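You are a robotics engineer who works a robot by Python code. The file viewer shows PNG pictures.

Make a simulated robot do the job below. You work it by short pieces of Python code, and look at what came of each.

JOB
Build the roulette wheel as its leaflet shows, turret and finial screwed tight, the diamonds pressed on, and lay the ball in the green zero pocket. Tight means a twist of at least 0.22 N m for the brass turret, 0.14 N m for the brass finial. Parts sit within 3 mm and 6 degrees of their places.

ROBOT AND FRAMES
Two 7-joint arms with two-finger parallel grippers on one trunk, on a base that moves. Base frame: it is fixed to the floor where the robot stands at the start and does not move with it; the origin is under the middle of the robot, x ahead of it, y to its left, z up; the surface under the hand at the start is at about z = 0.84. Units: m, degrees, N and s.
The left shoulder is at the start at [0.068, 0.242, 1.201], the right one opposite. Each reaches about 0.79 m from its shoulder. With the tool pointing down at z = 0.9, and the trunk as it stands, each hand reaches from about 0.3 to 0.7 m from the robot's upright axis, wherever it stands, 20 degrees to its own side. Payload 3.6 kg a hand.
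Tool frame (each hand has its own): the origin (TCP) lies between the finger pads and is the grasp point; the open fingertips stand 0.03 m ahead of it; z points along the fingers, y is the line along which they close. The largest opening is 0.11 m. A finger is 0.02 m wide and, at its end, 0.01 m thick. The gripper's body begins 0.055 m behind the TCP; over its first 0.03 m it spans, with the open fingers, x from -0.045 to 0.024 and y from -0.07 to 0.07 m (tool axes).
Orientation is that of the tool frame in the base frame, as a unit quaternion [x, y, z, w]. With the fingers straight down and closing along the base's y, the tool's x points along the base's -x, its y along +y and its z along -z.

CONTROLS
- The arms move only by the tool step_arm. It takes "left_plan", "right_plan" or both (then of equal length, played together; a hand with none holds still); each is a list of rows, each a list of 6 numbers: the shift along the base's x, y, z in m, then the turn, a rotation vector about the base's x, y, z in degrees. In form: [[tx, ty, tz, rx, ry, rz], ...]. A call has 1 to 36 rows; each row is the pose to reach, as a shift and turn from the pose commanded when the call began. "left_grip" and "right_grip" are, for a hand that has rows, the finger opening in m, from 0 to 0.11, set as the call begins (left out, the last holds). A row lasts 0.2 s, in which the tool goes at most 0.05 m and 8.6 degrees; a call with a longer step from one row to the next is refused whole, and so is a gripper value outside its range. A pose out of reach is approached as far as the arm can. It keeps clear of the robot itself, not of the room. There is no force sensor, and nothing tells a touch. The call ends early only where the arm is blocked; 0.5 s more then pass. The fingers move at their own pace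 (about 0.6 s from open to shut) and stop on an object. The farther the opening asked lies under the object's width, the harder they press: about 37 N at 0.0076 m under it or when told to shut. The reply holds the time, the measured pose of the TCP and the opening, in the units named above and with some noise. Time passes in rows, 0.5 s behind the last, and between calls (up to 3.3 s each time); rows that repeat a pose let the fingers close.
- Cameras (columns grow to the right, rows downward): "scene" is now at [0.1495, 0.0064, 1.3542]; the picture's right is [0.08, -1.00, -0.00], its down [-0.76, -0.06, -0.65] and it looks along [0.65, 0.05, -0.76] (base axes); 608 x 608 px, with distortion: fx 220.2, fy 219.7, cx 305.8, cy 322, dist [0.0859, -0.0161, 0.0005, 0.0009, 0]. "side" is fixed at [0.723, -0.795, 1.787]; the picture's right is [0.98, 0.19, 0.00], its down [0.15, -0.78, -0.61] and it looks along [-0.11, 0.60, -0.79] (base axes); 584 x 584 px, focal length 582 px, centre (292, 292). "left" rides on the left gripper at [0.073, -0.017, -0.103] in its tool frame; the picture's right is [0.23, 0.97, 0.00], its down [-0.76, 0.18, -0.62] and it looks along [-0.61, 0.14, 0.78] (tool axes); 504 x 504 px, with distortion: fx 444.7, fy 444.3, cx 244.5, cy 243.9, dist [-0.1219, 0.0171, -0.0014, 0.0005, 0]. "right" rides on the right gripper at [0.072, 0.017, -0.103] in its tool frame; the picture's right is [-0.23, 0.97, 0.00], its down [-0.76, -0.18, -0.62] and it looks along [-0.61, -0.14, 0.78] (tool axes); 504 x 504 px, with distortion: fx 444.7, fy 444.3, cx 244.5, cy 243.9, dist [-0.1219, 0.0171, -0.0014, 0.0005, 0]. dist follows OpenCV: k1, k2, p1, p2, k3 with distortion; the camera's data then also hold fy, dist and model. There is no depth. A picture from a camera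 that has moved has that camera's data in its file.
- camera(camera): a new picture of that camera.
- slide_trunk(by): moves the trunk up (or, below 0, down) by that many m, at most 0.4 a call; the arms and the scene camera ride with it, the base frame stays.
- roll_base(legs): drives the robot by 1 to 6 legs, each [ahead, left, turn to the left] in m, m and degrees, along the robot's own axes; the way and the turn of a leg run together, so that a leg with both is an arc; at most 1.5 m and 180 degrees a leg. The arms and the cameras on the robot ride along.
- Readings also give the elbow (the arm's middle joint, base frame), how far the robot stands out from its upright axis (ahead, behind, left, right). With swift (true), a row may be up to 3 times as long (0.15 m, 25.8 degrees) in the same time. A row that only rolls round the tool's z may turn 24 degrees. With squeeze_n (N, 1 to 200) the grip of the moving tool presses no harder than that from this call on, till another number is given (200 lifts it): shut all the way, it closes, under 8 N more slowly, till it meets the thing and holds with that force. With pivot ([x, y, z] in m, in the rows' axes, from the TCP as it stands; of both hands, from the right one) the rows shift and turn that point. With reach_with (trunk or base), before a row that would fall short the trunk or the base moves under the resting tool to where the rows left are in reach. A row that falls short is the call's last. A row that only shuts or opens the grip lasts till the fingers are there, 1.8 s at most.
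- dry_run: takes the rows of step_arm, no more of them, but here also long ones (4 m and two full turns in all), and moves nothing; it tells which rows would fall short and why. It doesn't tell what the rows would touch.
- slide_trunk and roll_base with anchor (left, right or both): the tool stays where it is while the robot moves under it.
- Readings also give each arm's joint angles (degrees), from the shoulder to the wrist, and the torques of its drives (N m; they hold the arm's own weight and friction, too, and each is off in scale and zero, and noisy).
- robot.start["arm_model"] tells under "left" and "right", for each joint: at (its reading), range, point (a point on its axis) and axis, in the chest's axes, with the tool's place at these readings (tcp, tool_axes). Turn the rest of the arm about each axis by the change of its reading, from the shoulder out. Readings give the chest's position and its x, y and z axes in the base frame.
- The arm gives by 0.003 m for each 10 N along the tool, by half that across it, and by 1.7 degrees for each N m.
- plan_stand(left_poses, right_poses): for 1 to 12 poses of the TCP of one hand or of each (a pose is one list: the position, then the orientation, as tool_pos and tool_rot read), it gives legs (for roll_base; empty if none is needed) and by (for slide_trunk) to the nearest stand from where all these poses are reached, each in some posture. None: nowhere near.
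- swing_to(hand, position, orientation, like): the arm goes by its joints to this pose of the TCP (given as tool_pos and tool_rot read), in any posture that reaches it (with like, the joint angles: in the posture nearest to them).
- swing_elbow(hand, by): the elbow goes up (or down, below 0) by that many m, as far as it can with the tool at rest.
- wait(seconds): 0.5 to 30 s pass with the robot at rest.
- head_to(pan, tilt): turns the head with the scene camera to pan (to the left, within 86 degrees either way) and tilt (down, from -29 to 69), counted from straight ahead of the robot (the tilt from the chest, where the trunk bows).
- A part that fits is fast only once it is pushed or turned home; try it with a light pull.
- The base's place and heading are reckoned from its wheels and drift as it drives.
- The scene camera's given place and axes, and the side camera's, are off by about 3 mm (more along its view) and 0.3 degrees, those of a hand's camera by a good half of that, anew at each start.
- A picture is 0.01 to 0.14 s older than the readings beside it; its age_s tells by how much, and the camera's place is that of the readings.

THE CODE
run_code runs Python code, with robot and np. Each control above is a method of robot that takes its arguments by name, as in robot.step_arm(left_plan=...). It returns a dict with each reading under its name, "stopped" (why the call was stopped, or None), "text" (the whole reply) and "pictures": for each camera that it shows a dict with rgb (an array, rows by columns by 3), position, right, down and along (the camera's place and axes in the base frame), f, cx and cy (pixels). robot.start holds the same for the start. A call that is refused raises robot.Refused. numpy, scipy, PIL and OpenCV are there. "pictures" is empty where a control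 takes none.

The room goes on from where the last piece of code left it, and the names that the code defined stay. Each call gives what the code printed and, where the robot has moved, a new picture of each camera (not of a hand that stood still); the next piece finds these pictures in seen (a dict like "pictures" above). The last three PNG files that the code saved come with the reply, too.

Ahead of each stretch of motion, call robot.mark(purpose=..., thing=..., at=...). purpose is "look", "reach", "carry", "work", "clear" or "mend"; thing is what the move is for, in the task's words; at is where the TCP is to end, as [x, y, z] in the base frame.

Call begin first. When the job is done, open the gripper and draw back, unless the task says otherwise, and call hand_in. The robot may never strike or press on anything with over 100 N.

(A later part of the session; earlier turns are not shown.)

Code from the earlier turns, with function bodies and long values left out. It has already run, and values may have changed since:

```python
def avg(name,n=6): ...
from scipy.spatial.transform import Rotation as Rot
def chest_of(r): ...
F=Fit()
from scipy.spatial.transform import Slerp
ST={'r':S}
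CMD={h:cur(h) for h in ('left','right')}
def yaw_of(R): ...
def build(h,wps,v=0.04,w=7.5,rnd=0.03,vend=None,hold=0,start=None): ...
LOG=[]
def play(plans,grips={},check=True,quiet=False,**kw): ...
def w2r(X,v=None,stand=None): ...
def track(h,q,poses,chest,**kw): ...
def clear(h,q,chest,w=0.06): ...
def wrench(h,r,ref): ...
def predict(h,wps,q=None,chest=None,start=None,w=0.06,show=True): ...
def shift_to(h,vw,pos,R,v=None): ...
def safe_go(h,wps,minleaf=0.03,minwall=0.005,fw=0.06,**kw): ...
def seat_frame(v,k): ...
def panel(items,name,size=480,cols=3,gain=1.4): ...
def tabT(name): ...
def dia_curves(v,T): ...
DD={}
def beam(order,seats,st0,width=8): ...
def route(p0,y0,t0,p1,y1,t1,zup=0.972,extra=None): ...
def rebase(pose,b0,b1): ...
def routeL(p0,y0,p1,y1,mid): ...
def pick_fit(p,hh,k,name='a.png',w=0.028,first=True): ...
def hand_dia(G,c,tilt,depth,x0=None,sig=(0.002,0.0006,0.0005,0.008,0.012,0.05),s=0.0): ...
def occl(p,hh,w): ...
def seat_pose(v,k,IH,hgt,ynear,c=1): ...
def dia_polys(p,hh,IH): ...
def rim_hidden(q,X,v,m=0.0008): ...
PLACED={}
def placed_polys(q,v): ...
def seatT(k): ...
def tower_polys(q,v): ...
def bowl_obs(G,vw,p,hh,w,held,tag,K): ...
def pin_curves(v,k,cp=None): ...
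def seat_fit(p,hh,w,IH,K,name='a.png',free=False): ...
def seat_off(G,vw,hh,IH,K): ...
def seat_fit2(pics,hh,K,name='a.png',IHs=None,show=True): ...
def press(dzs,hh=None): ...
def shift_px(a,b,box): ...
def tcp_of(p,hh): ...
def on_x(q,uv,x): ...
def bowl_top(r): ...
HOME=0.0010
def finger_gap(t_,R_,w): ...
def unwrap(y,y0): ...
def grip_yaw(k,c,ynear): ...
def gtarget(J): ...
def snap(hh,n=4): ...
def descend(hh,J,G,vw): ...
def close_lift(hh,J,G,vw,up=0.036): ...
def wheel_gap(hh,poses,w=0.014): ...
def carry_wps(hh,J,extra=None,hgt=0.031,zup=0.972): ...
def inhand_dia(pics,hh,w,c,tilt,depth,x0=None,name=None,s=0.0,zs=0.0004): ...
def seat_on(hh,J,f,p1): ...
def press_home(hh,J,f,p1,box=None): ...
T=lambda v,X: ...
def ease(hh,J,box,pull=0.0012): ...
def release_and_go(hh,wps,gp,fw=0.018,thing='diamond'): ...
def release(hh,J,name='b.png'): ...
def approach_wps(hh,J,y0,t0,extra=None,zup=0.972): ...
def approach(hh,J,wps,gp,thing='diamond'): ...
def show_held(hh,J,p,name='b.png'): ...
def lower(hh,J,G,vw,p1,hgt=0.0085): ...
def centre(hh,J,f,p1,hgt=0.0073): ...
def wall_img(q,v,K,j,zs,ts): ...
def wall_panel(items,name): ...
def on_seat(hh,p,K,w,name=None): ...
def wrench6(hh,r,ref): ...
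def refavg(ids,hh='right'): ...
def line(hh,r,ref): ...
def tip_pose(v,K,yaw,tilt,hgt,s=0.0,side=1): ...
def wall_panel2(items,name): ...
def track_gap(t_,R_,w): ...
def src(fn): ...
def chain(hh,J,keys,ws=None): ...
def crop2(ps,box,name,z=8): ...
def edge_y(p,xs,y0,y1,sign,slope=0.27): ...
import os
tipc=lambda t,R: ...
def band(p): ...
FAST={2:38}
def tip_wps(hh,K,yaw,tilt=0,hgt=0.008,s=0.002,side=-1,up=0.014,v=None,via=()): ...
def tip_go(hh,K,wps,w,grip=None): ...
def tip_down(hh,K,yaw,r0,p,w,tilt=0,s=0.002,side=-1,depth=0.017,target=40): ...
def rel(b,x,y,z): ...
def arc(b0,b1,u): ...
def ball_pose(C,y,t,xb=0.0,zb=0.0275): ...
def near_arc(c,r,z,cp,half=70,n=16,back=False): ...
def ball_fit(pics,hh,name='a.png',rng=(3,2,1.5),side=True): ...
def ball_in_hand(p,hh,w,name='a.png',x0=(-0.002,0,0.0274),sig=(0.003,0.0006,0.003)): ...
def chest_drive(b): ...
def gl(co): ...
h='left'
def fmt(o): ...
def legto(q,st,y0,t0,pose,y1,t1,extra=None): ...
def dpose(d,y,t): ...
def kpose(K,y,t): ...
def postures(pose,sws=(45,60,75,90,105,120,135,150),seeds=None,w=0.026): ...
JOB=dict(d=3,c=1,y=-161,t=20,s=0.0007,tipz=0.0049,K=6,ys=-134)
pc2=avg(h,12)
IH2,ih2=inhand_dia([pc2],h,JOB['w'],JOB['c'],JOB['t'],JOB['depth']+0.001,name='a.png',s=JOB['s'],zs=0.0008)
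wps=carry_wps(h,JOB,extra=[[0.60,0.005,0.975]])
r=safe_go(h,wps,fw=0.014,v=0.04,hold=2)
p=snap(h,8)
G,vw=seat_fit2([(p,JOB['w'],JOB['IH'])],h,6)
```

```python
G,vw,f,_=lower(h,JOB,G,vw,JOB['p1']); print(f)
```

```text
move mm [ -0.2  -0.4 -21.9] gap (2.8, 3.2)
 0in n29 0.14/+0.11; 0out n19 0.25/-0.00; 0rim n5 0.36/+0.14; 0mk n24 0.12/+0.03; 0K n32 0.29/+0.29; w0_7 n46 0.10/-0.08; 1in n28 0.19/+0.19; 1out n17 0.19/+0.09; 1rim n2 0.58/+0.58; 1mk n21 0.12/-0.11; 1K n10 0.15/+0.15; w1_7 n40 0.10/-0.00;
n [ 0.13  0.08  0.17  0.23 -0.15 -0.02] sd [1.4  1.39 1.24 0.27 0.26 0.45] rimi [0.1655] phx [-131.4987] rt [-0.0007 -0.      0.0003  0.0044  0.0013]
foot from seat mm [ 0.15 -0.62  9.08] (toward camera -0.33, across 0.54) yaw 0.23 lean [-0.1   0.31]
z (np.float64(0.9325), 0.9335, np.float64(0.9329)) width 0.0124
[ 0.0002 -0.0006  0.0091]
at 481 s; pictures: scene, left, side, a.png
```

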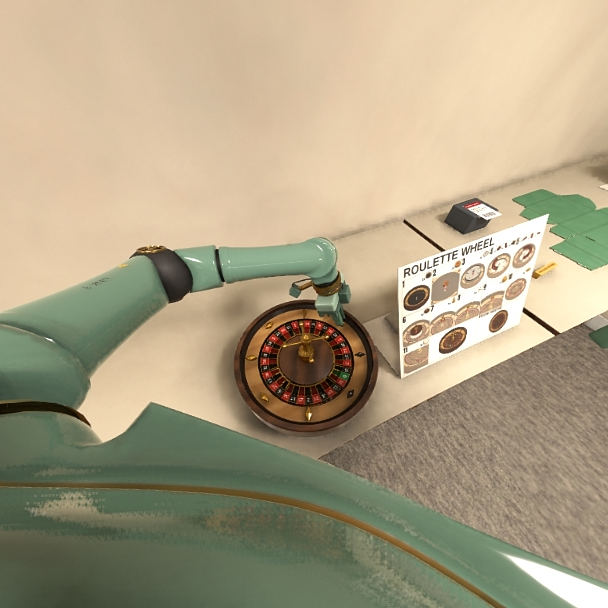

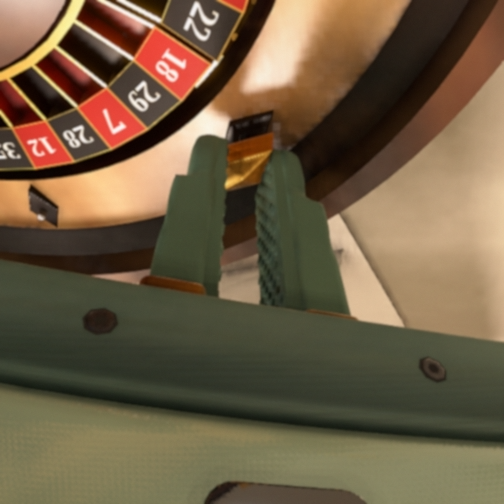

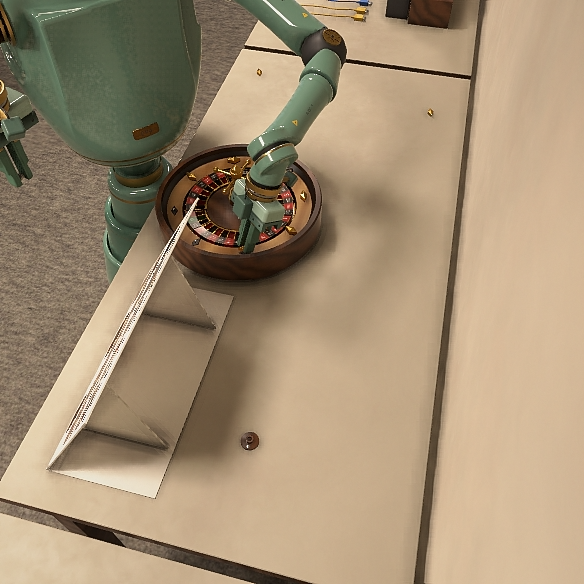

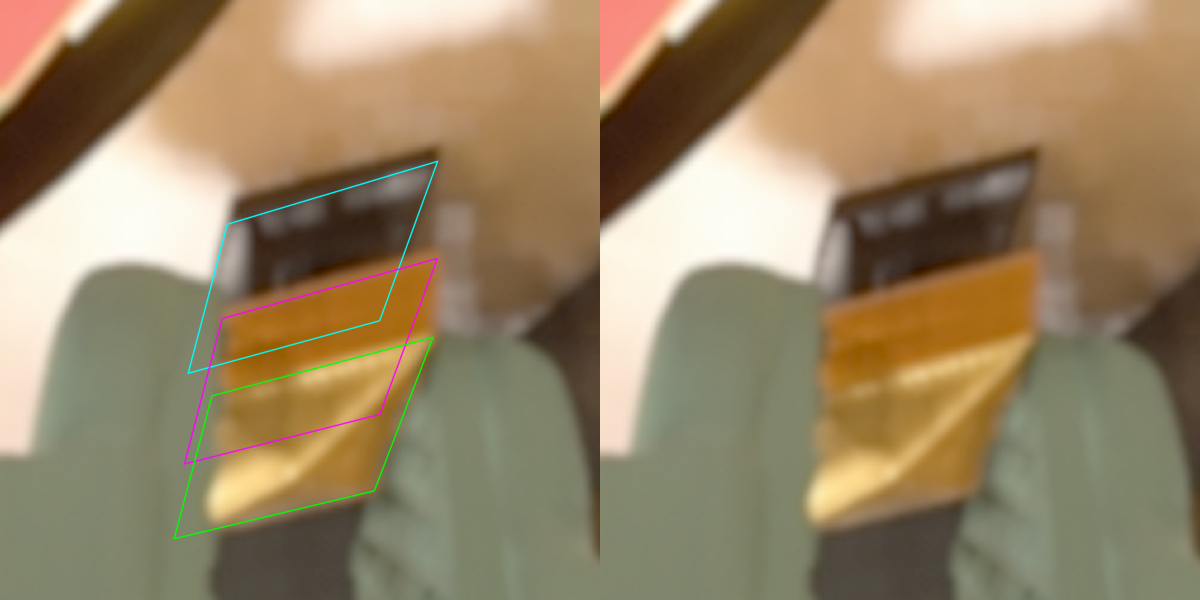

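```python
f=seat_on(h,JOB,f,JOB['p1']); print(f,ST['r'][h+'_tool_pos'],CMD[h][0])
```

```text
F [-0.5  4.2  4.9]
foot from seat mm [ 0.08 -0.24  1.13] (toward camera -0.11, across 0.23) yaw 0.15 lean [-0.04  0.24]
[ 0.0001 -0.0002  0.0011] [0.4936, -0.0352, 0.9245] [ 0.493  -0.0368  0.924 ]
at 482 s; pictures: scene, left, side, a.png
```

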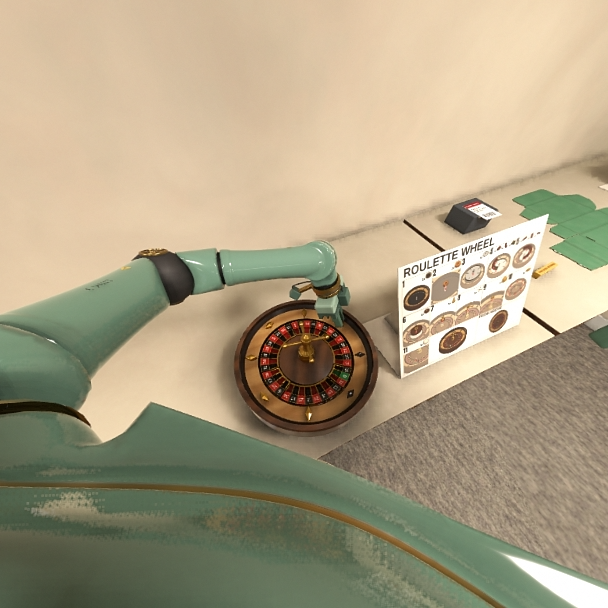

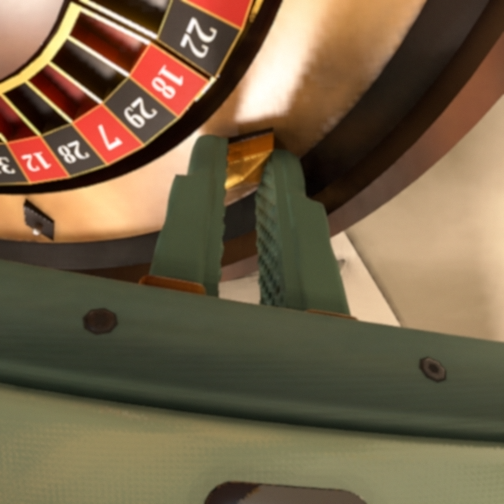

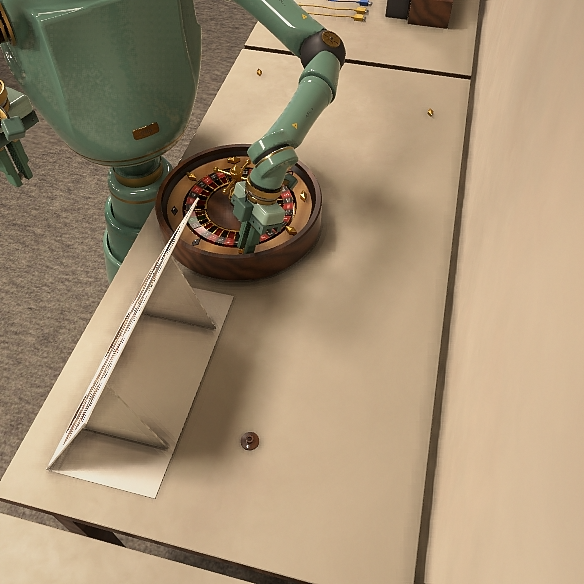

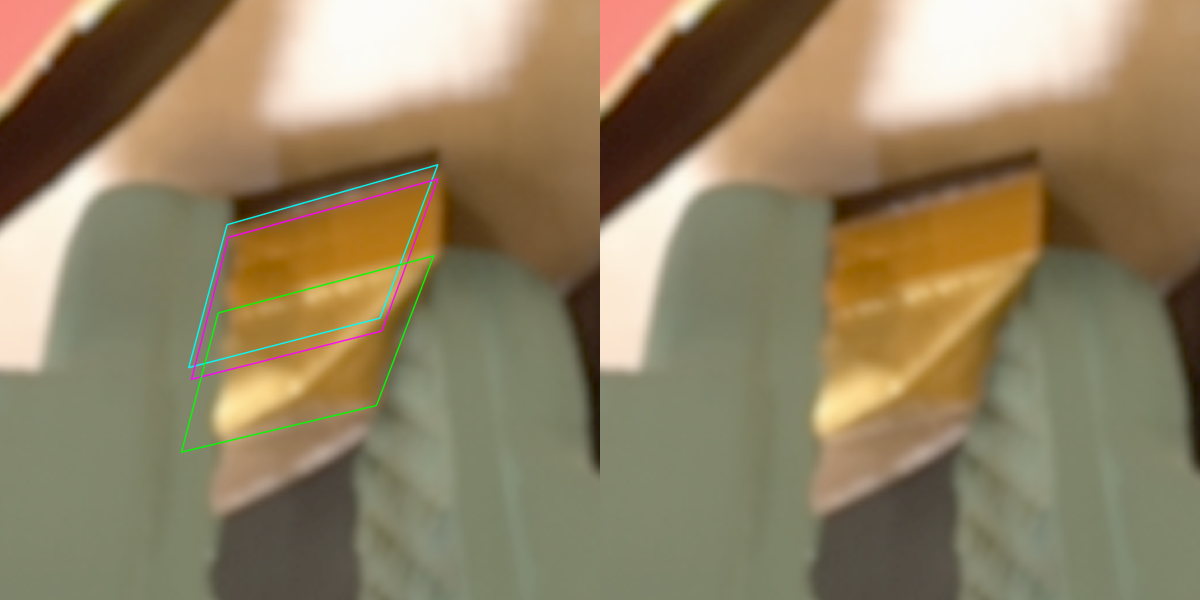

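```python
def let_go_over(hh,J,f,p1,yaw,tilt,side,s=0.003,hgt=0.012,unload=0.0012):
    K=J['K']; G,vw=seat_fit2([(p1,J['w'],J['IH']),(J['on'],J['w'],J['IH'])],hh,K,name=None,show=False); tg=shift_to(hh,vw,*tip_pose(G.v,K,yaw,tilt,hgt,s=s,side=side),G.v); tg=(tg[0]+[0,0,unload],tg[1])
    robot.mark(purpose='work',thing='diamond',at=[float(x) for x in tg[0]-[0,0,hgt]])
    p0_,R0_=CMD[hh]; Rm=Slerp([0,1],Rot.concatenate([R0_,tg[1]])); a=tipc(p0_,R0_); b=tipc(*tg); rows=[]
    for u,z in [(0,a[2]+unload),(0,a[2]+unload),(0,a[2]+unload+0.002),(0,a[2]+0.009),(0.2,a[2]+0.015),(0.65,b[2]),(1,b[2])]:
        R_=Rm(u); c=a+(b-a)*u; c[2]=z; rows.append((c-R_.apply([0,0,0.03]),R_))
    r=play({hh:rows},{hh:0.0175},quiet=True); PLACED[K]=J['d']; p=avg(hh,6); J['after']=p
    G,vw=seat_fit2([(p,0.0175,None)],hh,K,name=None,show=False); v=G.v; q=vw(v); T=lambda v,X:seatT(K)(v,X+[0,0,HOME])
    panel([(q,dia_curves(v,T),seat_frame(v,K)[0]+[0,0,0.004],0.022),(q,[],seat_frame(v,K)[0]+[0,0,0.004],0.022)],'b.png',size=560,gain=1.6); return r,p
print(wheel_gap(h,[(lambda g:(w2r(g[0]),g[1]))(tip_pose(F.v,6,-135,8,0,s=0.003,side=1))],0.0))
r0,p=let_go_over(h,JOB,f,JOB['p1'],-135,8,1)
```

```text
gap to turret 0.016, to rim 0.011
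at 484 s; pictures: scene, left, side, b.png
```

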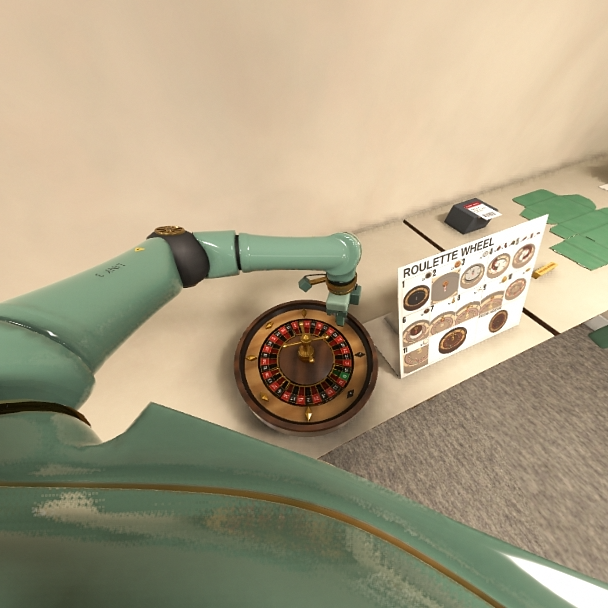

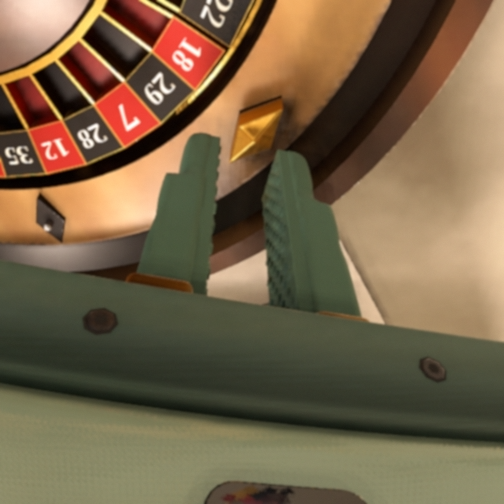

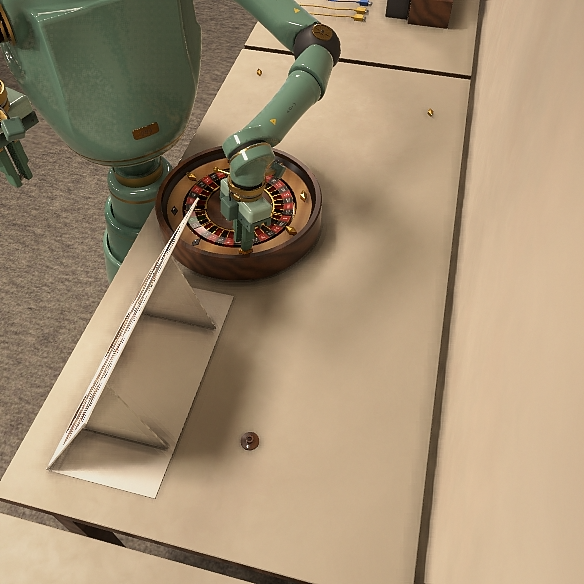

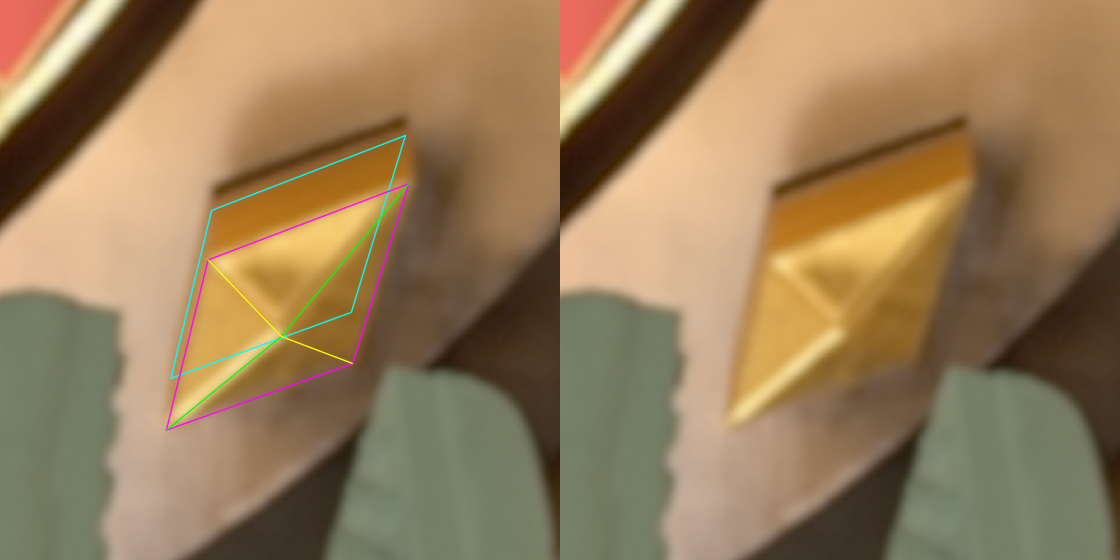

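```python
r=tip_down(h,6,-135,r0,p,0.0175,tilt=8,s=0.003,side=1,depth=0.017); print(FAST, r['right_gripper_width'])
```

```text
to contact mm [  0.2  -0.1 -11.9]
F [ 2.2  6.2 38.8] 0.0 None
seat in tool mm [ 4.29  2.54 40.98] tips over seat 11.46
{2: 38, 1: 38.9, 0: 42.5, 7: 42.2, 6: 38.8} 0.0115
at 486 s; pictures: scene, left, side, a.png
```

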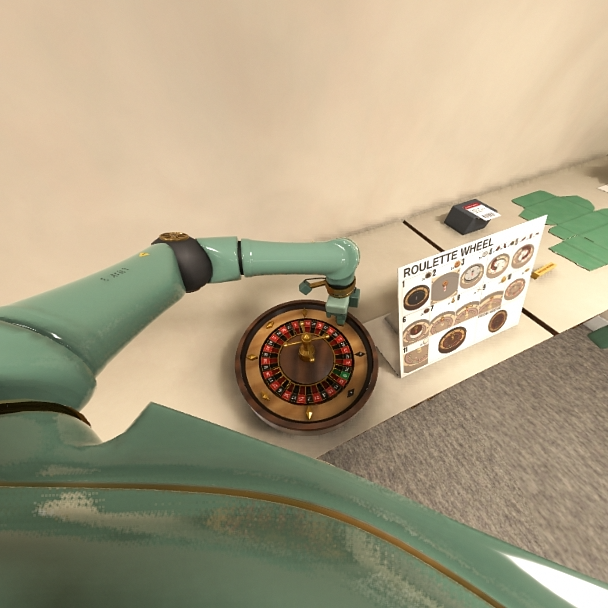

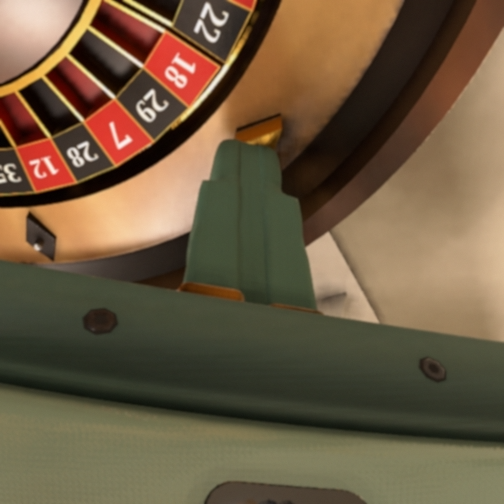

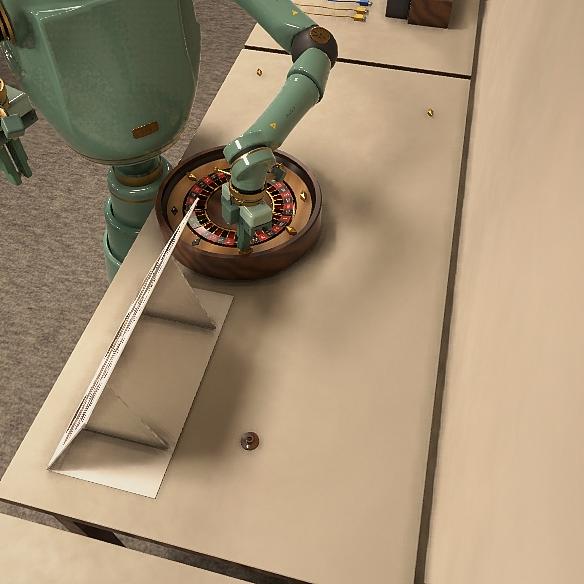

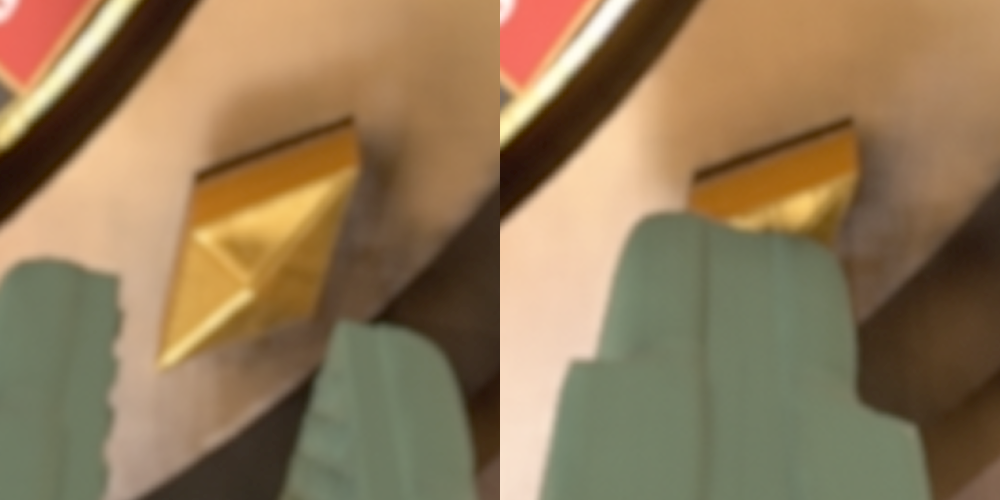

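```python
def lift_off(hh,K):
    p0_,R0_=CMD[hh]; z=ST['ztouch']; robot.mark(purpose='clear',thing='diamond',at=[float(p0_[0]),float(p0_[1]),float(z+0.024)])
    return play({hh:[(np.r_[p0_[:2],zz],R0_) for zz in ((p0_[2]+z)/2,z+0.002,z+0.013,z+0.024)]},quiet=True)
JOB6=JOB; JOB=dict(d=1,c=1,y=-44,t=10,s=0.002,tipz=0.0033,K=5,ys=-89)
r=lift_off(h,6)
wps,gp=approach_wps(h,JOB,-135,8,extra=[[0.60,0.03,0.985]])
for w_ in wps: print(w_[0].round(3),round(yaw_of(w_[1])))
print(wheel_gap(h,build(h,wps),0.026))
predict(h,wps+[(gp,wps[-1][1])],w=0.026)
```

```text
[ 0.496 -0.034  0.972] -135
[0.6   0.03  0.985] -117
[0.816 0.53  0.935] -44
[0.835 0.574 0.896] -44
gap to turret 0.041, to rim 0.018
   [ 0.496 -0.034  0.972] q [ 79.  21. -87.  84. 108. -94.   3.] err 0.000 marg 44 j2 sw 96 leaf 0.075 hand wall 0.265 low 0.19
   [0.6   0.03  0.985] q [ 80.  37. -85.  88. 109. -93.   7.] err 0.000 marg 47 j2 sw 94 leaf 0.098 hand wall 0.230 low 0.19
   [0.816 0.53  0.935] q [ 64.  94. -92.  75. 122. -59.  -7.] err 0.000 marg 39 j4 sw 66 leaf 0.211 hand wall 0.060 low 0.15
   [0.835 0.574 0.896] q [ 60.  87. -97.  58. 137. -55. -26.] err 0.000 marg 27 j5 sw 57 leaf 0.499 upper wall 0.044 low 0.11
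   [0.838 0.571 0.872] q [ 58.  83. -99.  53. 141. -52. -31.] err 0.000 marg 23 j5 sw 53 leaf 0.499 upper wall 0.041 low 0.09
at 487 s; pictures: scene, right, left, side
```

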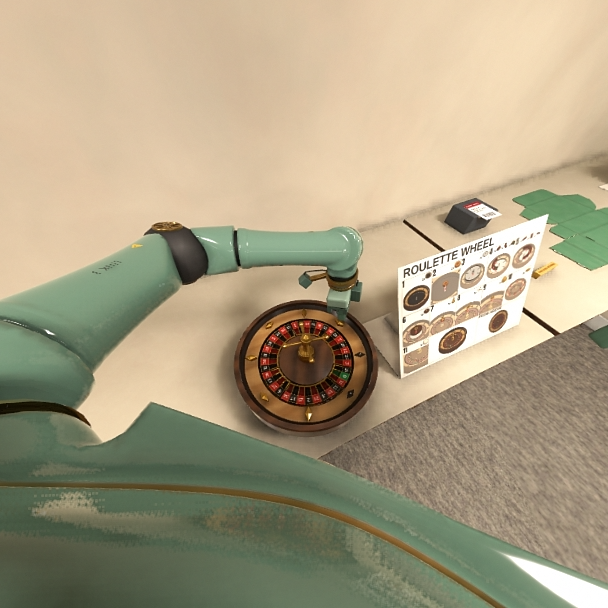

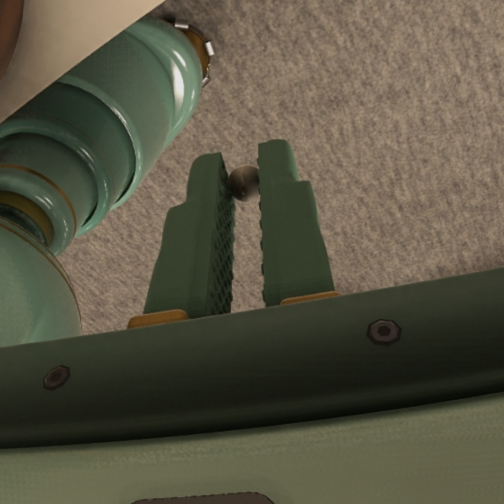

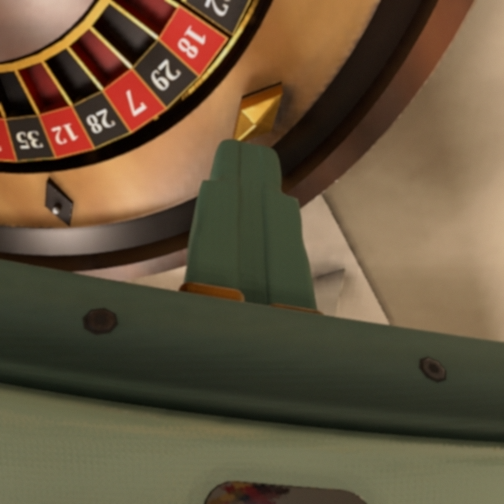

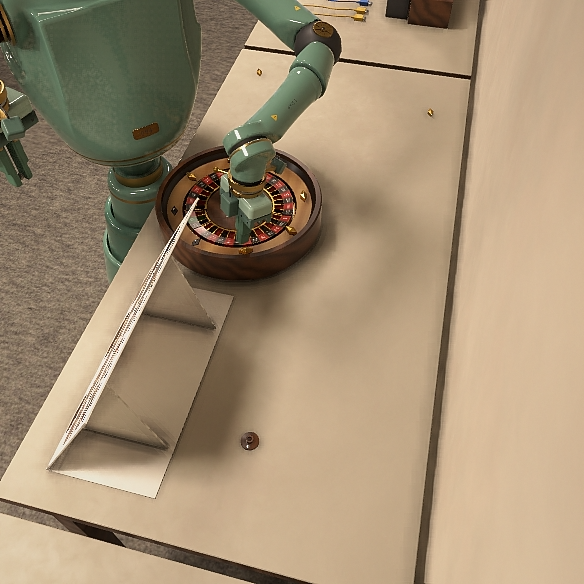

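```python
wps[-2]=(wps[-2][0]+[-0.004,0,0.0],wps[-2][1])
G,vw=approach(h,JOB,wps,gp)
```

```text
model: leaf 0.071 wall 0.044 low 0.109 margin 27 j5 [ 60.  87. -98.  58. 137. -55. -26.]
left pos [0.8354 0.5736 0.8978] yaw -44.6 z-axis [ 0.128 -0.123 -0.984] w 0.0259 err mm [ 0.4 -0.   1.7] 
   q [54.2, 87.7, -90.5, 57.8, 136.2, -55.0, -26.4] tau [4.45, 11.39, 4.68, -2.08, -0.02, 0.18, 0.02] elbow [0.5666, 0.6072, 1.2387]
t 491.7 base [0.1107, 0.2817, -45.9] chest [0.1342, 0.2617, 1.2688] stopped: None
leaf now 0.500 upper
 d n43 0.19/+0.18;
diamond 1 [  0.8407   0.5703 100.3447] +- [0.0001 0.0002 0.7363] moved [ 1.5  2.8 -8.7]
diamond foot in tool mm [ 4.12  2.02 57.78] tip corners over table [26.38 29.76] yaw -44.6
(np.float64(0.8967), 0.8978, np.float64(0.8961))
at 492 s; pictures: scene, left, side, a.png
```

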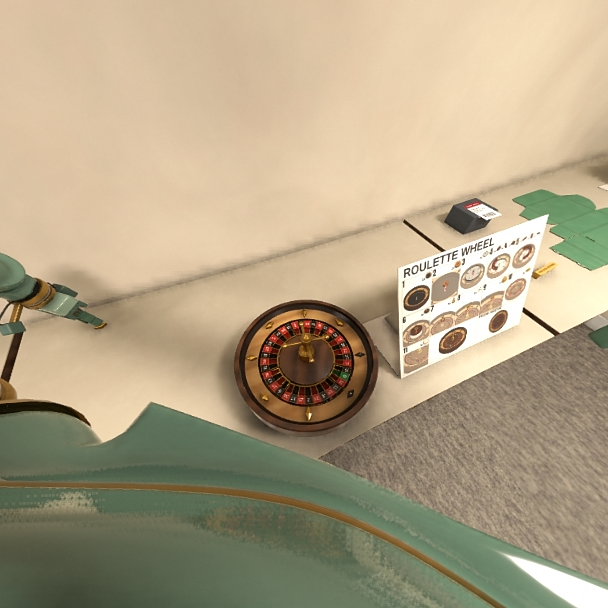

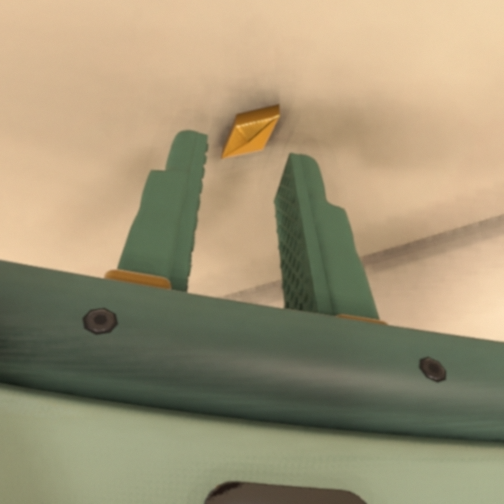

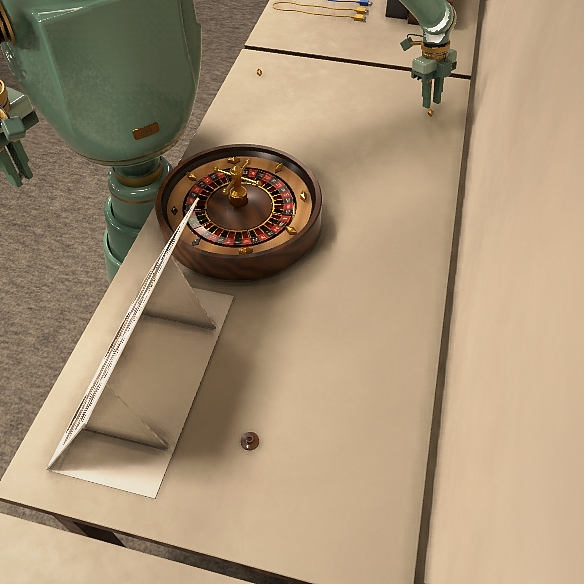

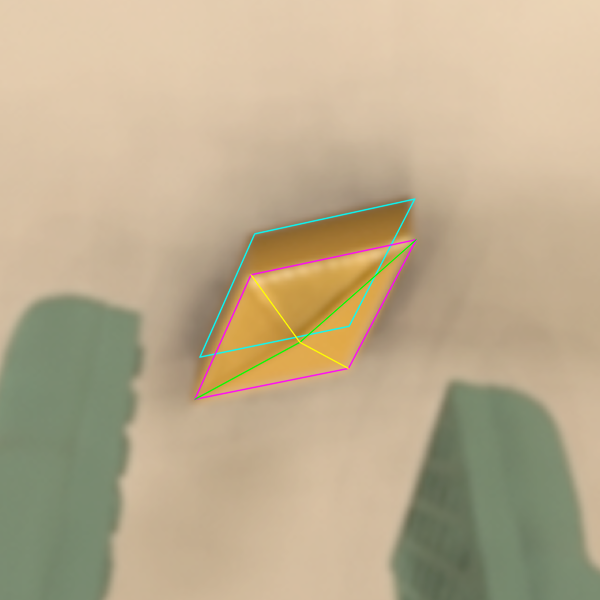

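```python
g=gtarget(JOB); tg=shift_to(h,vw,*g,G.v); predict(h,[tg],w=0.026)
o=track(h,np.array(ST['r'][h+'_joint angles']),build(h,[tg]),chest_of(ST['r'])); assert clear(h,o[-1][0],chest_of(ST['r']),0.026)[2]>0.02
G,vw,p=descend(h,JOB,G,vw)
q=vw(G.v); panel([(q,dia_curves(G.v,tabT('p')),np.r_[DD[1][:2],0.843],0.03)],'a.png',size=600)
```

```text
[0.839 0.573 0.871] q [ 51.  82. -91.  49. 143. -56. -41.] err 0.000 marg 21 j5 sw 55 leaf 0.500 upper wall 0.035 low 0.08
 d n43 0.41/+0.40;
diamond 1 [  0.8414   0.57   101.915 ] +- [0.0001 0.0002 0.5886] moved [ 0.7 -0.3  1.6]
diamond foot in tool mm [ 1.73 -0.67 33.12] tip corners over table [1.7  5.03] yaw -52.7
z (np.float64(0.8721), 0.8723, np.float64(0.8721))
at 493 s; pictures: scene, left, side, a.png
```

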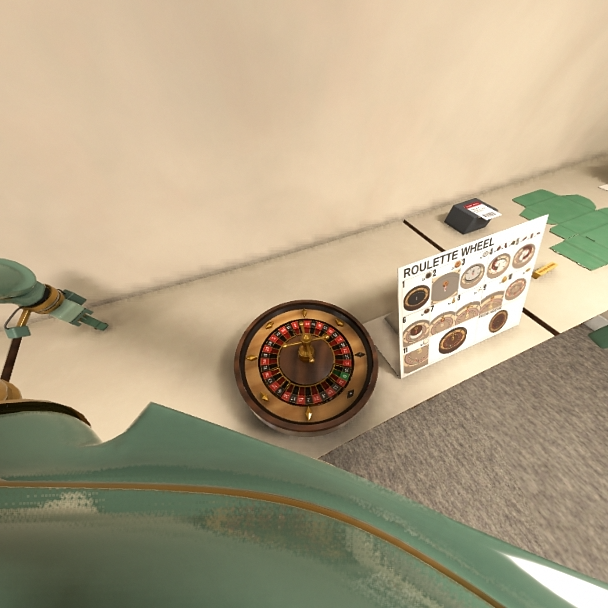

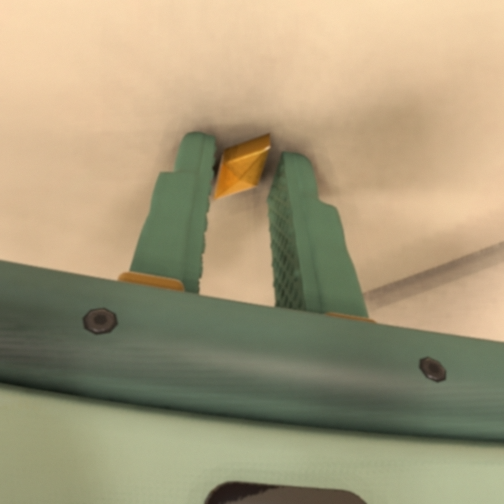

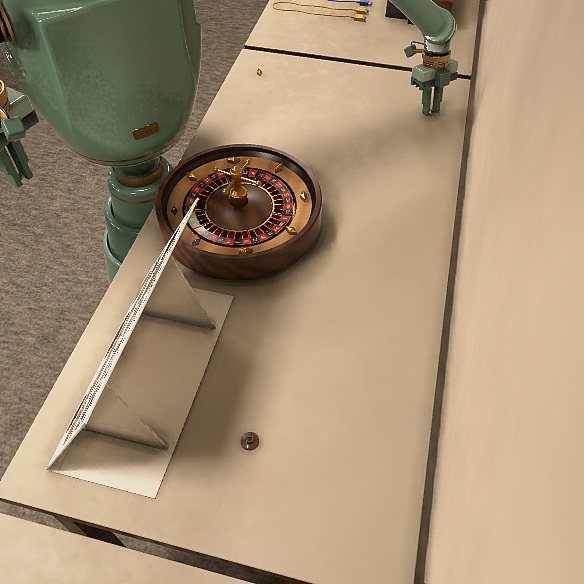

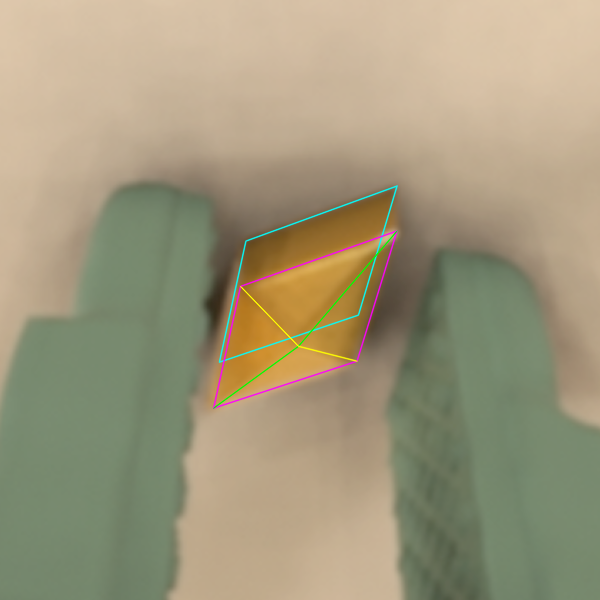

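```python
r=close_lift(h,JOB,G,vw)
```

```text
fix mm [-0.2 -1.1 -0. ]
width 0.0129 z (np.float64(0.8724), 0.8708, np.float64(0.872)) depth 2.94
width 0.0129
in hand mm [-0.28 -0.11  0.21] deg [-0.04  0.06  0.18] sd [0.23 0.11 0.36] [0.34 0.56 0.69]
 ih0 n31 0.21/+0.20; ih1 n31 0.30/+0.30;
at 495 s; pictures: scene, left, side, a.png
```

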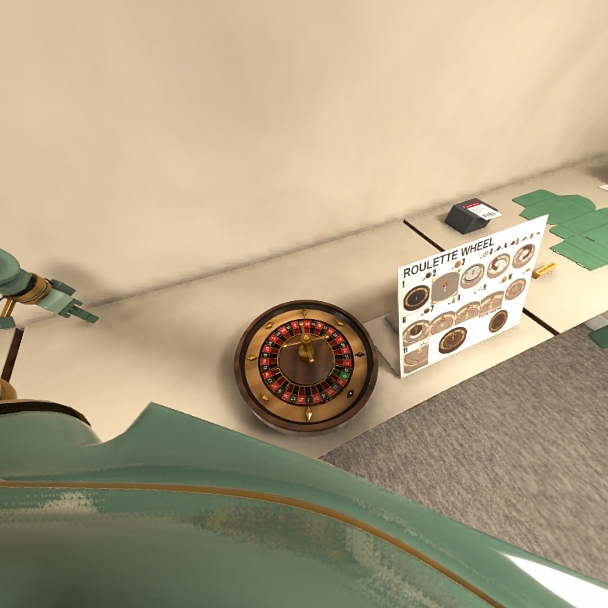

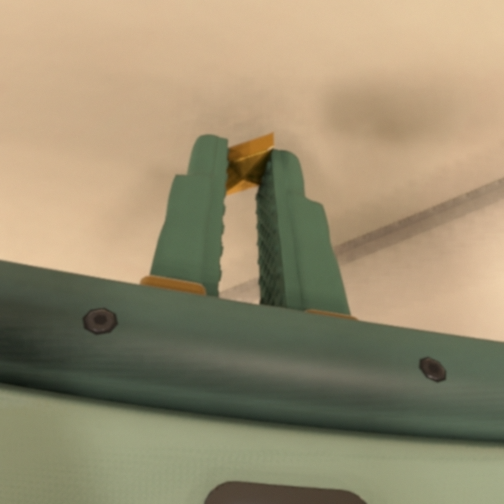

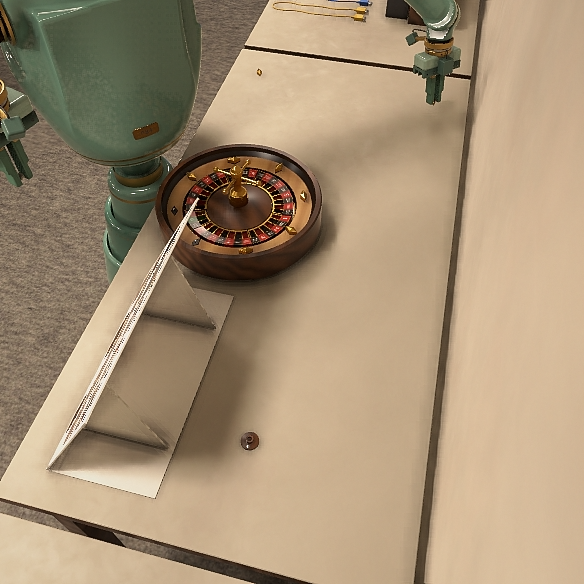

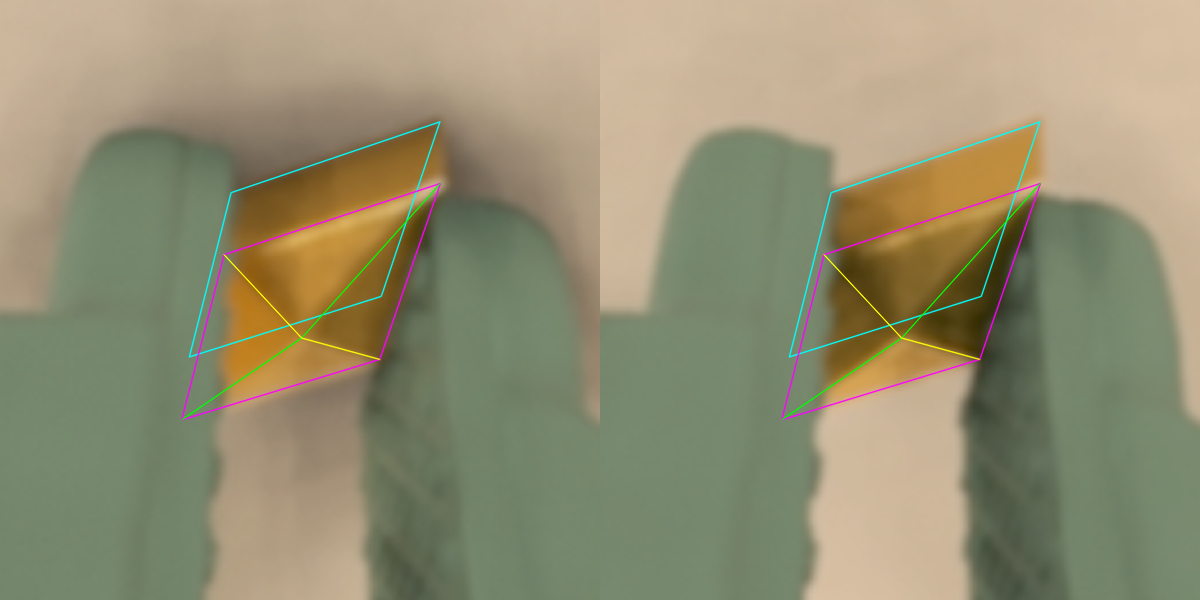

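```python
wps=carry_wps(h,JOB,extra=[[0.605,0.07,0.98],[0.50,-0.025,0.975]])
for w_ in wps: print(w_[0].round(3),round(yaw_of(w_[1])))
sp=seat_pose(F.v,5,JOB['IH'],HOME,JOB['ys']); print(wheel_gap(h,build(h,wps,v=0.015)),wheel_gap(h,[(w2r(sp[0]),sp[1])],0.0175),track_gap(*sp,0.0175),finger_gap(*sp,0.0175))
predict(h,wps+[(w2r(sp[0]),sp[1])],w=0.014)
```

```text
[0.825 0.542 0.935] -52
[0.605 0.07  0.98 ] -77
[ 0.5   -0.025  0.975] -83
[ 0.39  -0.033  0.972] -89
[ 0.378 -0.034  0.954] -89
gap to turret 0.043, to rim 0.011 gap to turret 0.018, to rim 0.004 0.3 (3.5, 5.6)
   [0.825 0.542 0.935] q [ 58.  93. -86.  69. 128. -61. -20.] err 0.000 marg 32 j5 sw 65 leaf 0.499 upper wall 0.042 low 0.13
   [0.605 0.07  0.98 ] q [ 74.  45. -80. 100.  99. -94.  53.] err 0.000 marg 35 j4 sw 97 leaf 0.197 hand wall 0.056 low 0.15
   [ 0.5   -0.025  0.975] q [ 76.  24. -84.  93.  97. -97.  61.] err 0.000 marg 44 j4 sw 99 leaf 0.072 hand wall 0.235 low 0.18
   [ 0.39  -0.033  0.972] q [  76.   14.  -88.   99.   95. -100.   73.] err 0.000 marg 37 j2 sw 99 leaf 0.058 hand wall 0.265 low 0.17
   [ 0.378 -0.034  0.954] q [ 74.  12. -89.  98.  92. -98.  73.] err 0.000 marg 35 j2 sw 100 leaf 0.058 hand wall 0.298 low 0.16
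   [ 0.378 -0.034  0.924] q [ 70.  12. -90.  95.  88. -95.  71.] err 0.000 marg 35 j2 sw 101 leaf 0.056 hand wall 0.301 low 0.14
at 495 s; pictures: none, as the robot has not moved
```

```python
r=safe_go(h,wps,fw=0.014,v=0.04,hold=2)
p=snap(h,8); JOB['p1']=p; G,vw=seat_fit2([(p,JOB['w'],JOB['IH'])],h,5,name='c.png'); f=seat_off(G,vw,h,JOB['IH'],5); show_held(h,JOB,p)
print('held shift',shift_px(JOB['pics'][1],p,(232,140,270,180)))
```

```text
model: leaf 0.058 wall 0.039 low 0.127 margin 29 j5 [ 74.  12. -89.  98.  92. -98.  73.]
left pos [ 0.3766 -0.0346  0.9548] yaw -89.3 z-axis [ 0.001 -0.177 -0.984] w 0.0129 err mm [-1.7 -0.6  0.8] 
   q [75.3, 12.3, -90.6, 98.6, 92.7, -96.9, 73.6] tau [12.45, -1.12, 7.86, 1.5, -0.14, 0.07, -0.06] elbow [0.5518, 0.2296, 1.1598]
t 500.2 base [0.1107, 0.2817, -45.9] chest [0.1339, 0.2606, 1.2664] stopped: None
 0in n27 0.26/+0.26; 0out n13 0.07/+0.06; 0rim n8 0.27/+0.27; 0K n28 0.11/+0.07; w0_7 n38 0.11/-0.04;
n [ 0.08 -0.08 -0.1  -0.37 -0.43  0.46] sd [1.46 1.45 1.31 0.28 0.34 0.67] rimi [0.1655] phx [-131.3986] rt [-0.0007  0.      0.0004  0.004   0.0021]
foot from seat mm [-0.72 -0.84 30.81] (toward camera -0.83, across -0.73) yaw -0.19 lean [0.02 0.06]
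held shift [ 6.09 -2.93]
at 500 s; pictures: scene, left, side, c.png, b.png
```

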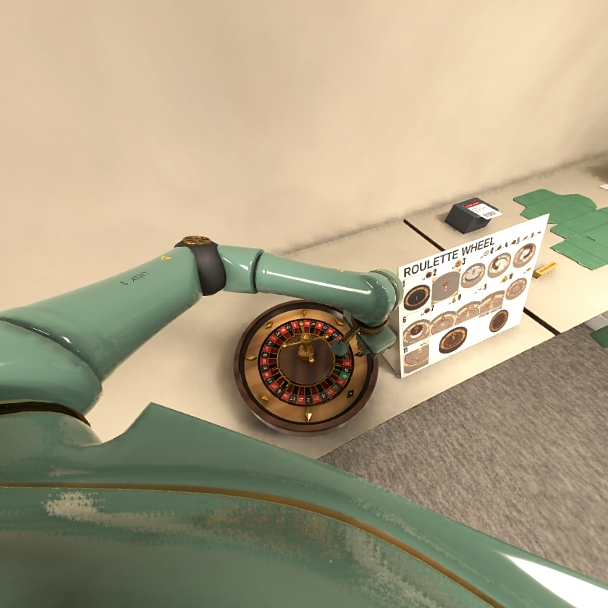

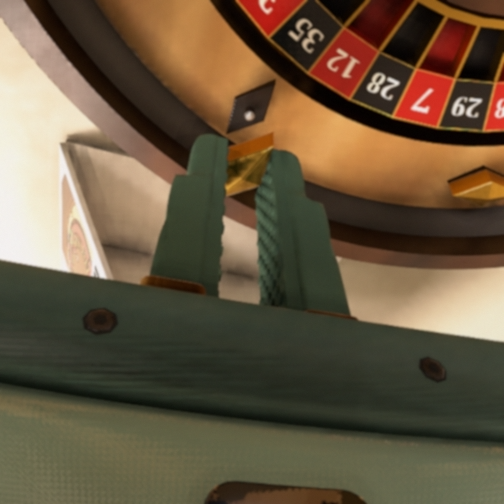

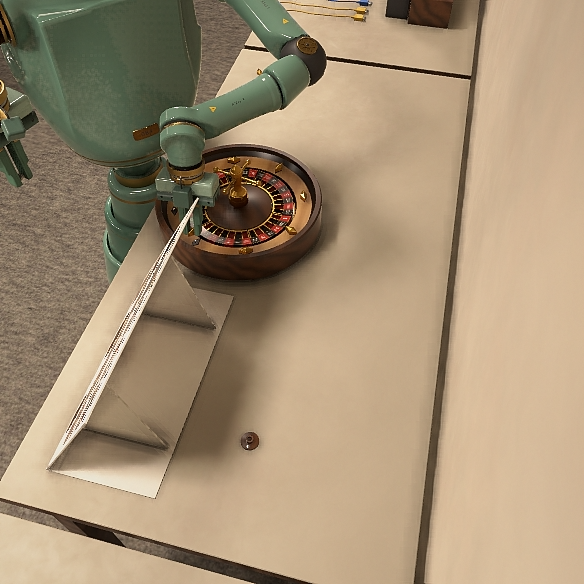

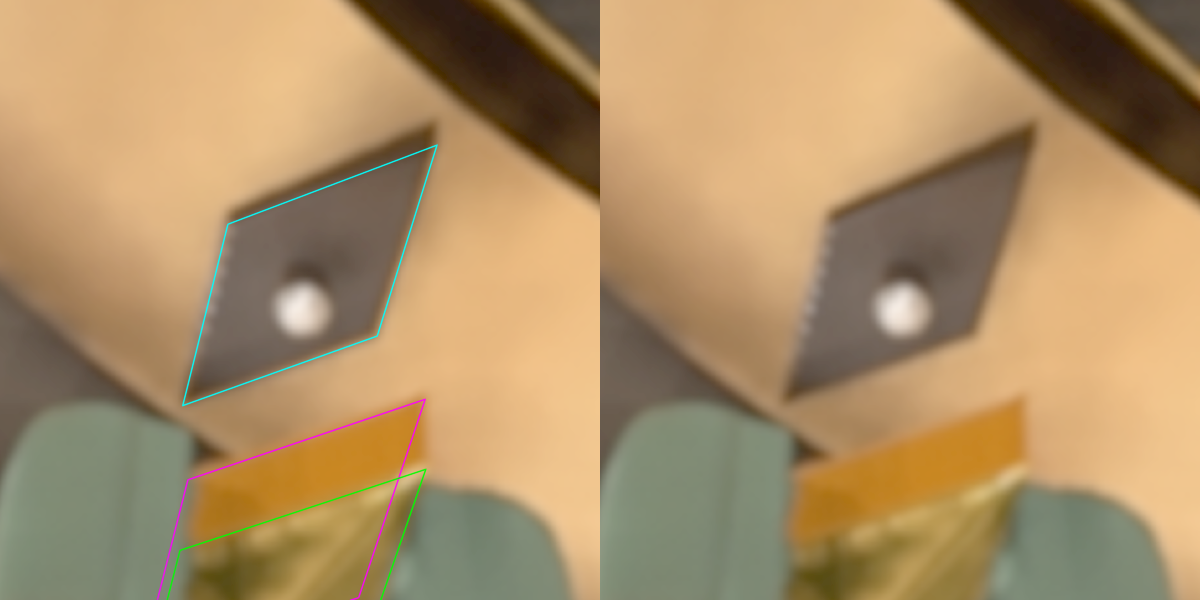

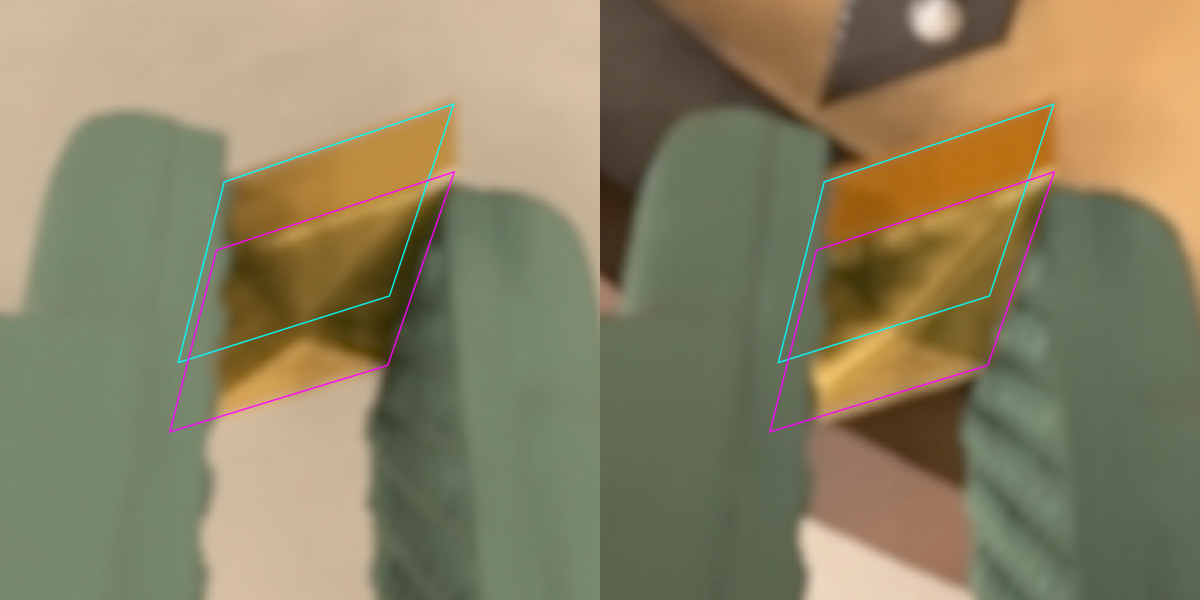

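```python
G,vw,f,_=lower(h,JOB,G,vw,JOB['p1']); os.replace('a.png','b.png')
if np.hypot(*f[:2])>0.0009: f=centre(h,JOB,f,JOB['p1'])
assert np.hypot(*f[:2])<0.0009 and 0.0062<f[2]<0.0105
f=seat_on(h,JOB,f,JOB['p1']); print(f,ST['r'][h+'_tool_pos'],CMD[h][0])
```

```text
move mm [  0.7   0.8 -22.3] gap (3.5, 5.6)
 0in n27 0.27/+0.27; 0out n13 0.12/+0.12; 0rim n7 0.32/+0.32; 0K n28 0.13/+0.11; w0_7 n38 0.09/+0.03; 1in n27 0.29/+0.21; 1out n10 0.13/-0.13; 1K n10 0.24/+0.24; w1_7 n40 0.10/-0.09;
n [-0.17  0.06 -0.01  0.28  0.33  0.21] sd [1.46 1.46 1.36 0.28 0.32 0.64] rimi [0.1655] phx [-131.4019] rt [-0.0007  0.      0.0004  0.0038  0.0021]
foot from seat mm [0.5  0.04 9.42] (toward camera 0.03, across 0.50) yaw 0.18 lean [ 0.17 -0.03]
z (np.float64(0.9324), 0.9329, np.float64(0.9317)) width 0.0129
F [ 1.  -0.1  4.2]
foot from seat mm [ 0.3  -0.18  1.05] (toward camera -0.19, across 0.30) yaw 0.18 lean [-0.05  0.04]
[ 0.0003 -0.0002  0.001 ] [0.378, -0.0335, 0.9232] [ 0.3784 -0.0332  0.9225]
at 503 s; pictures: scene, left, side, b.png, a.png
```

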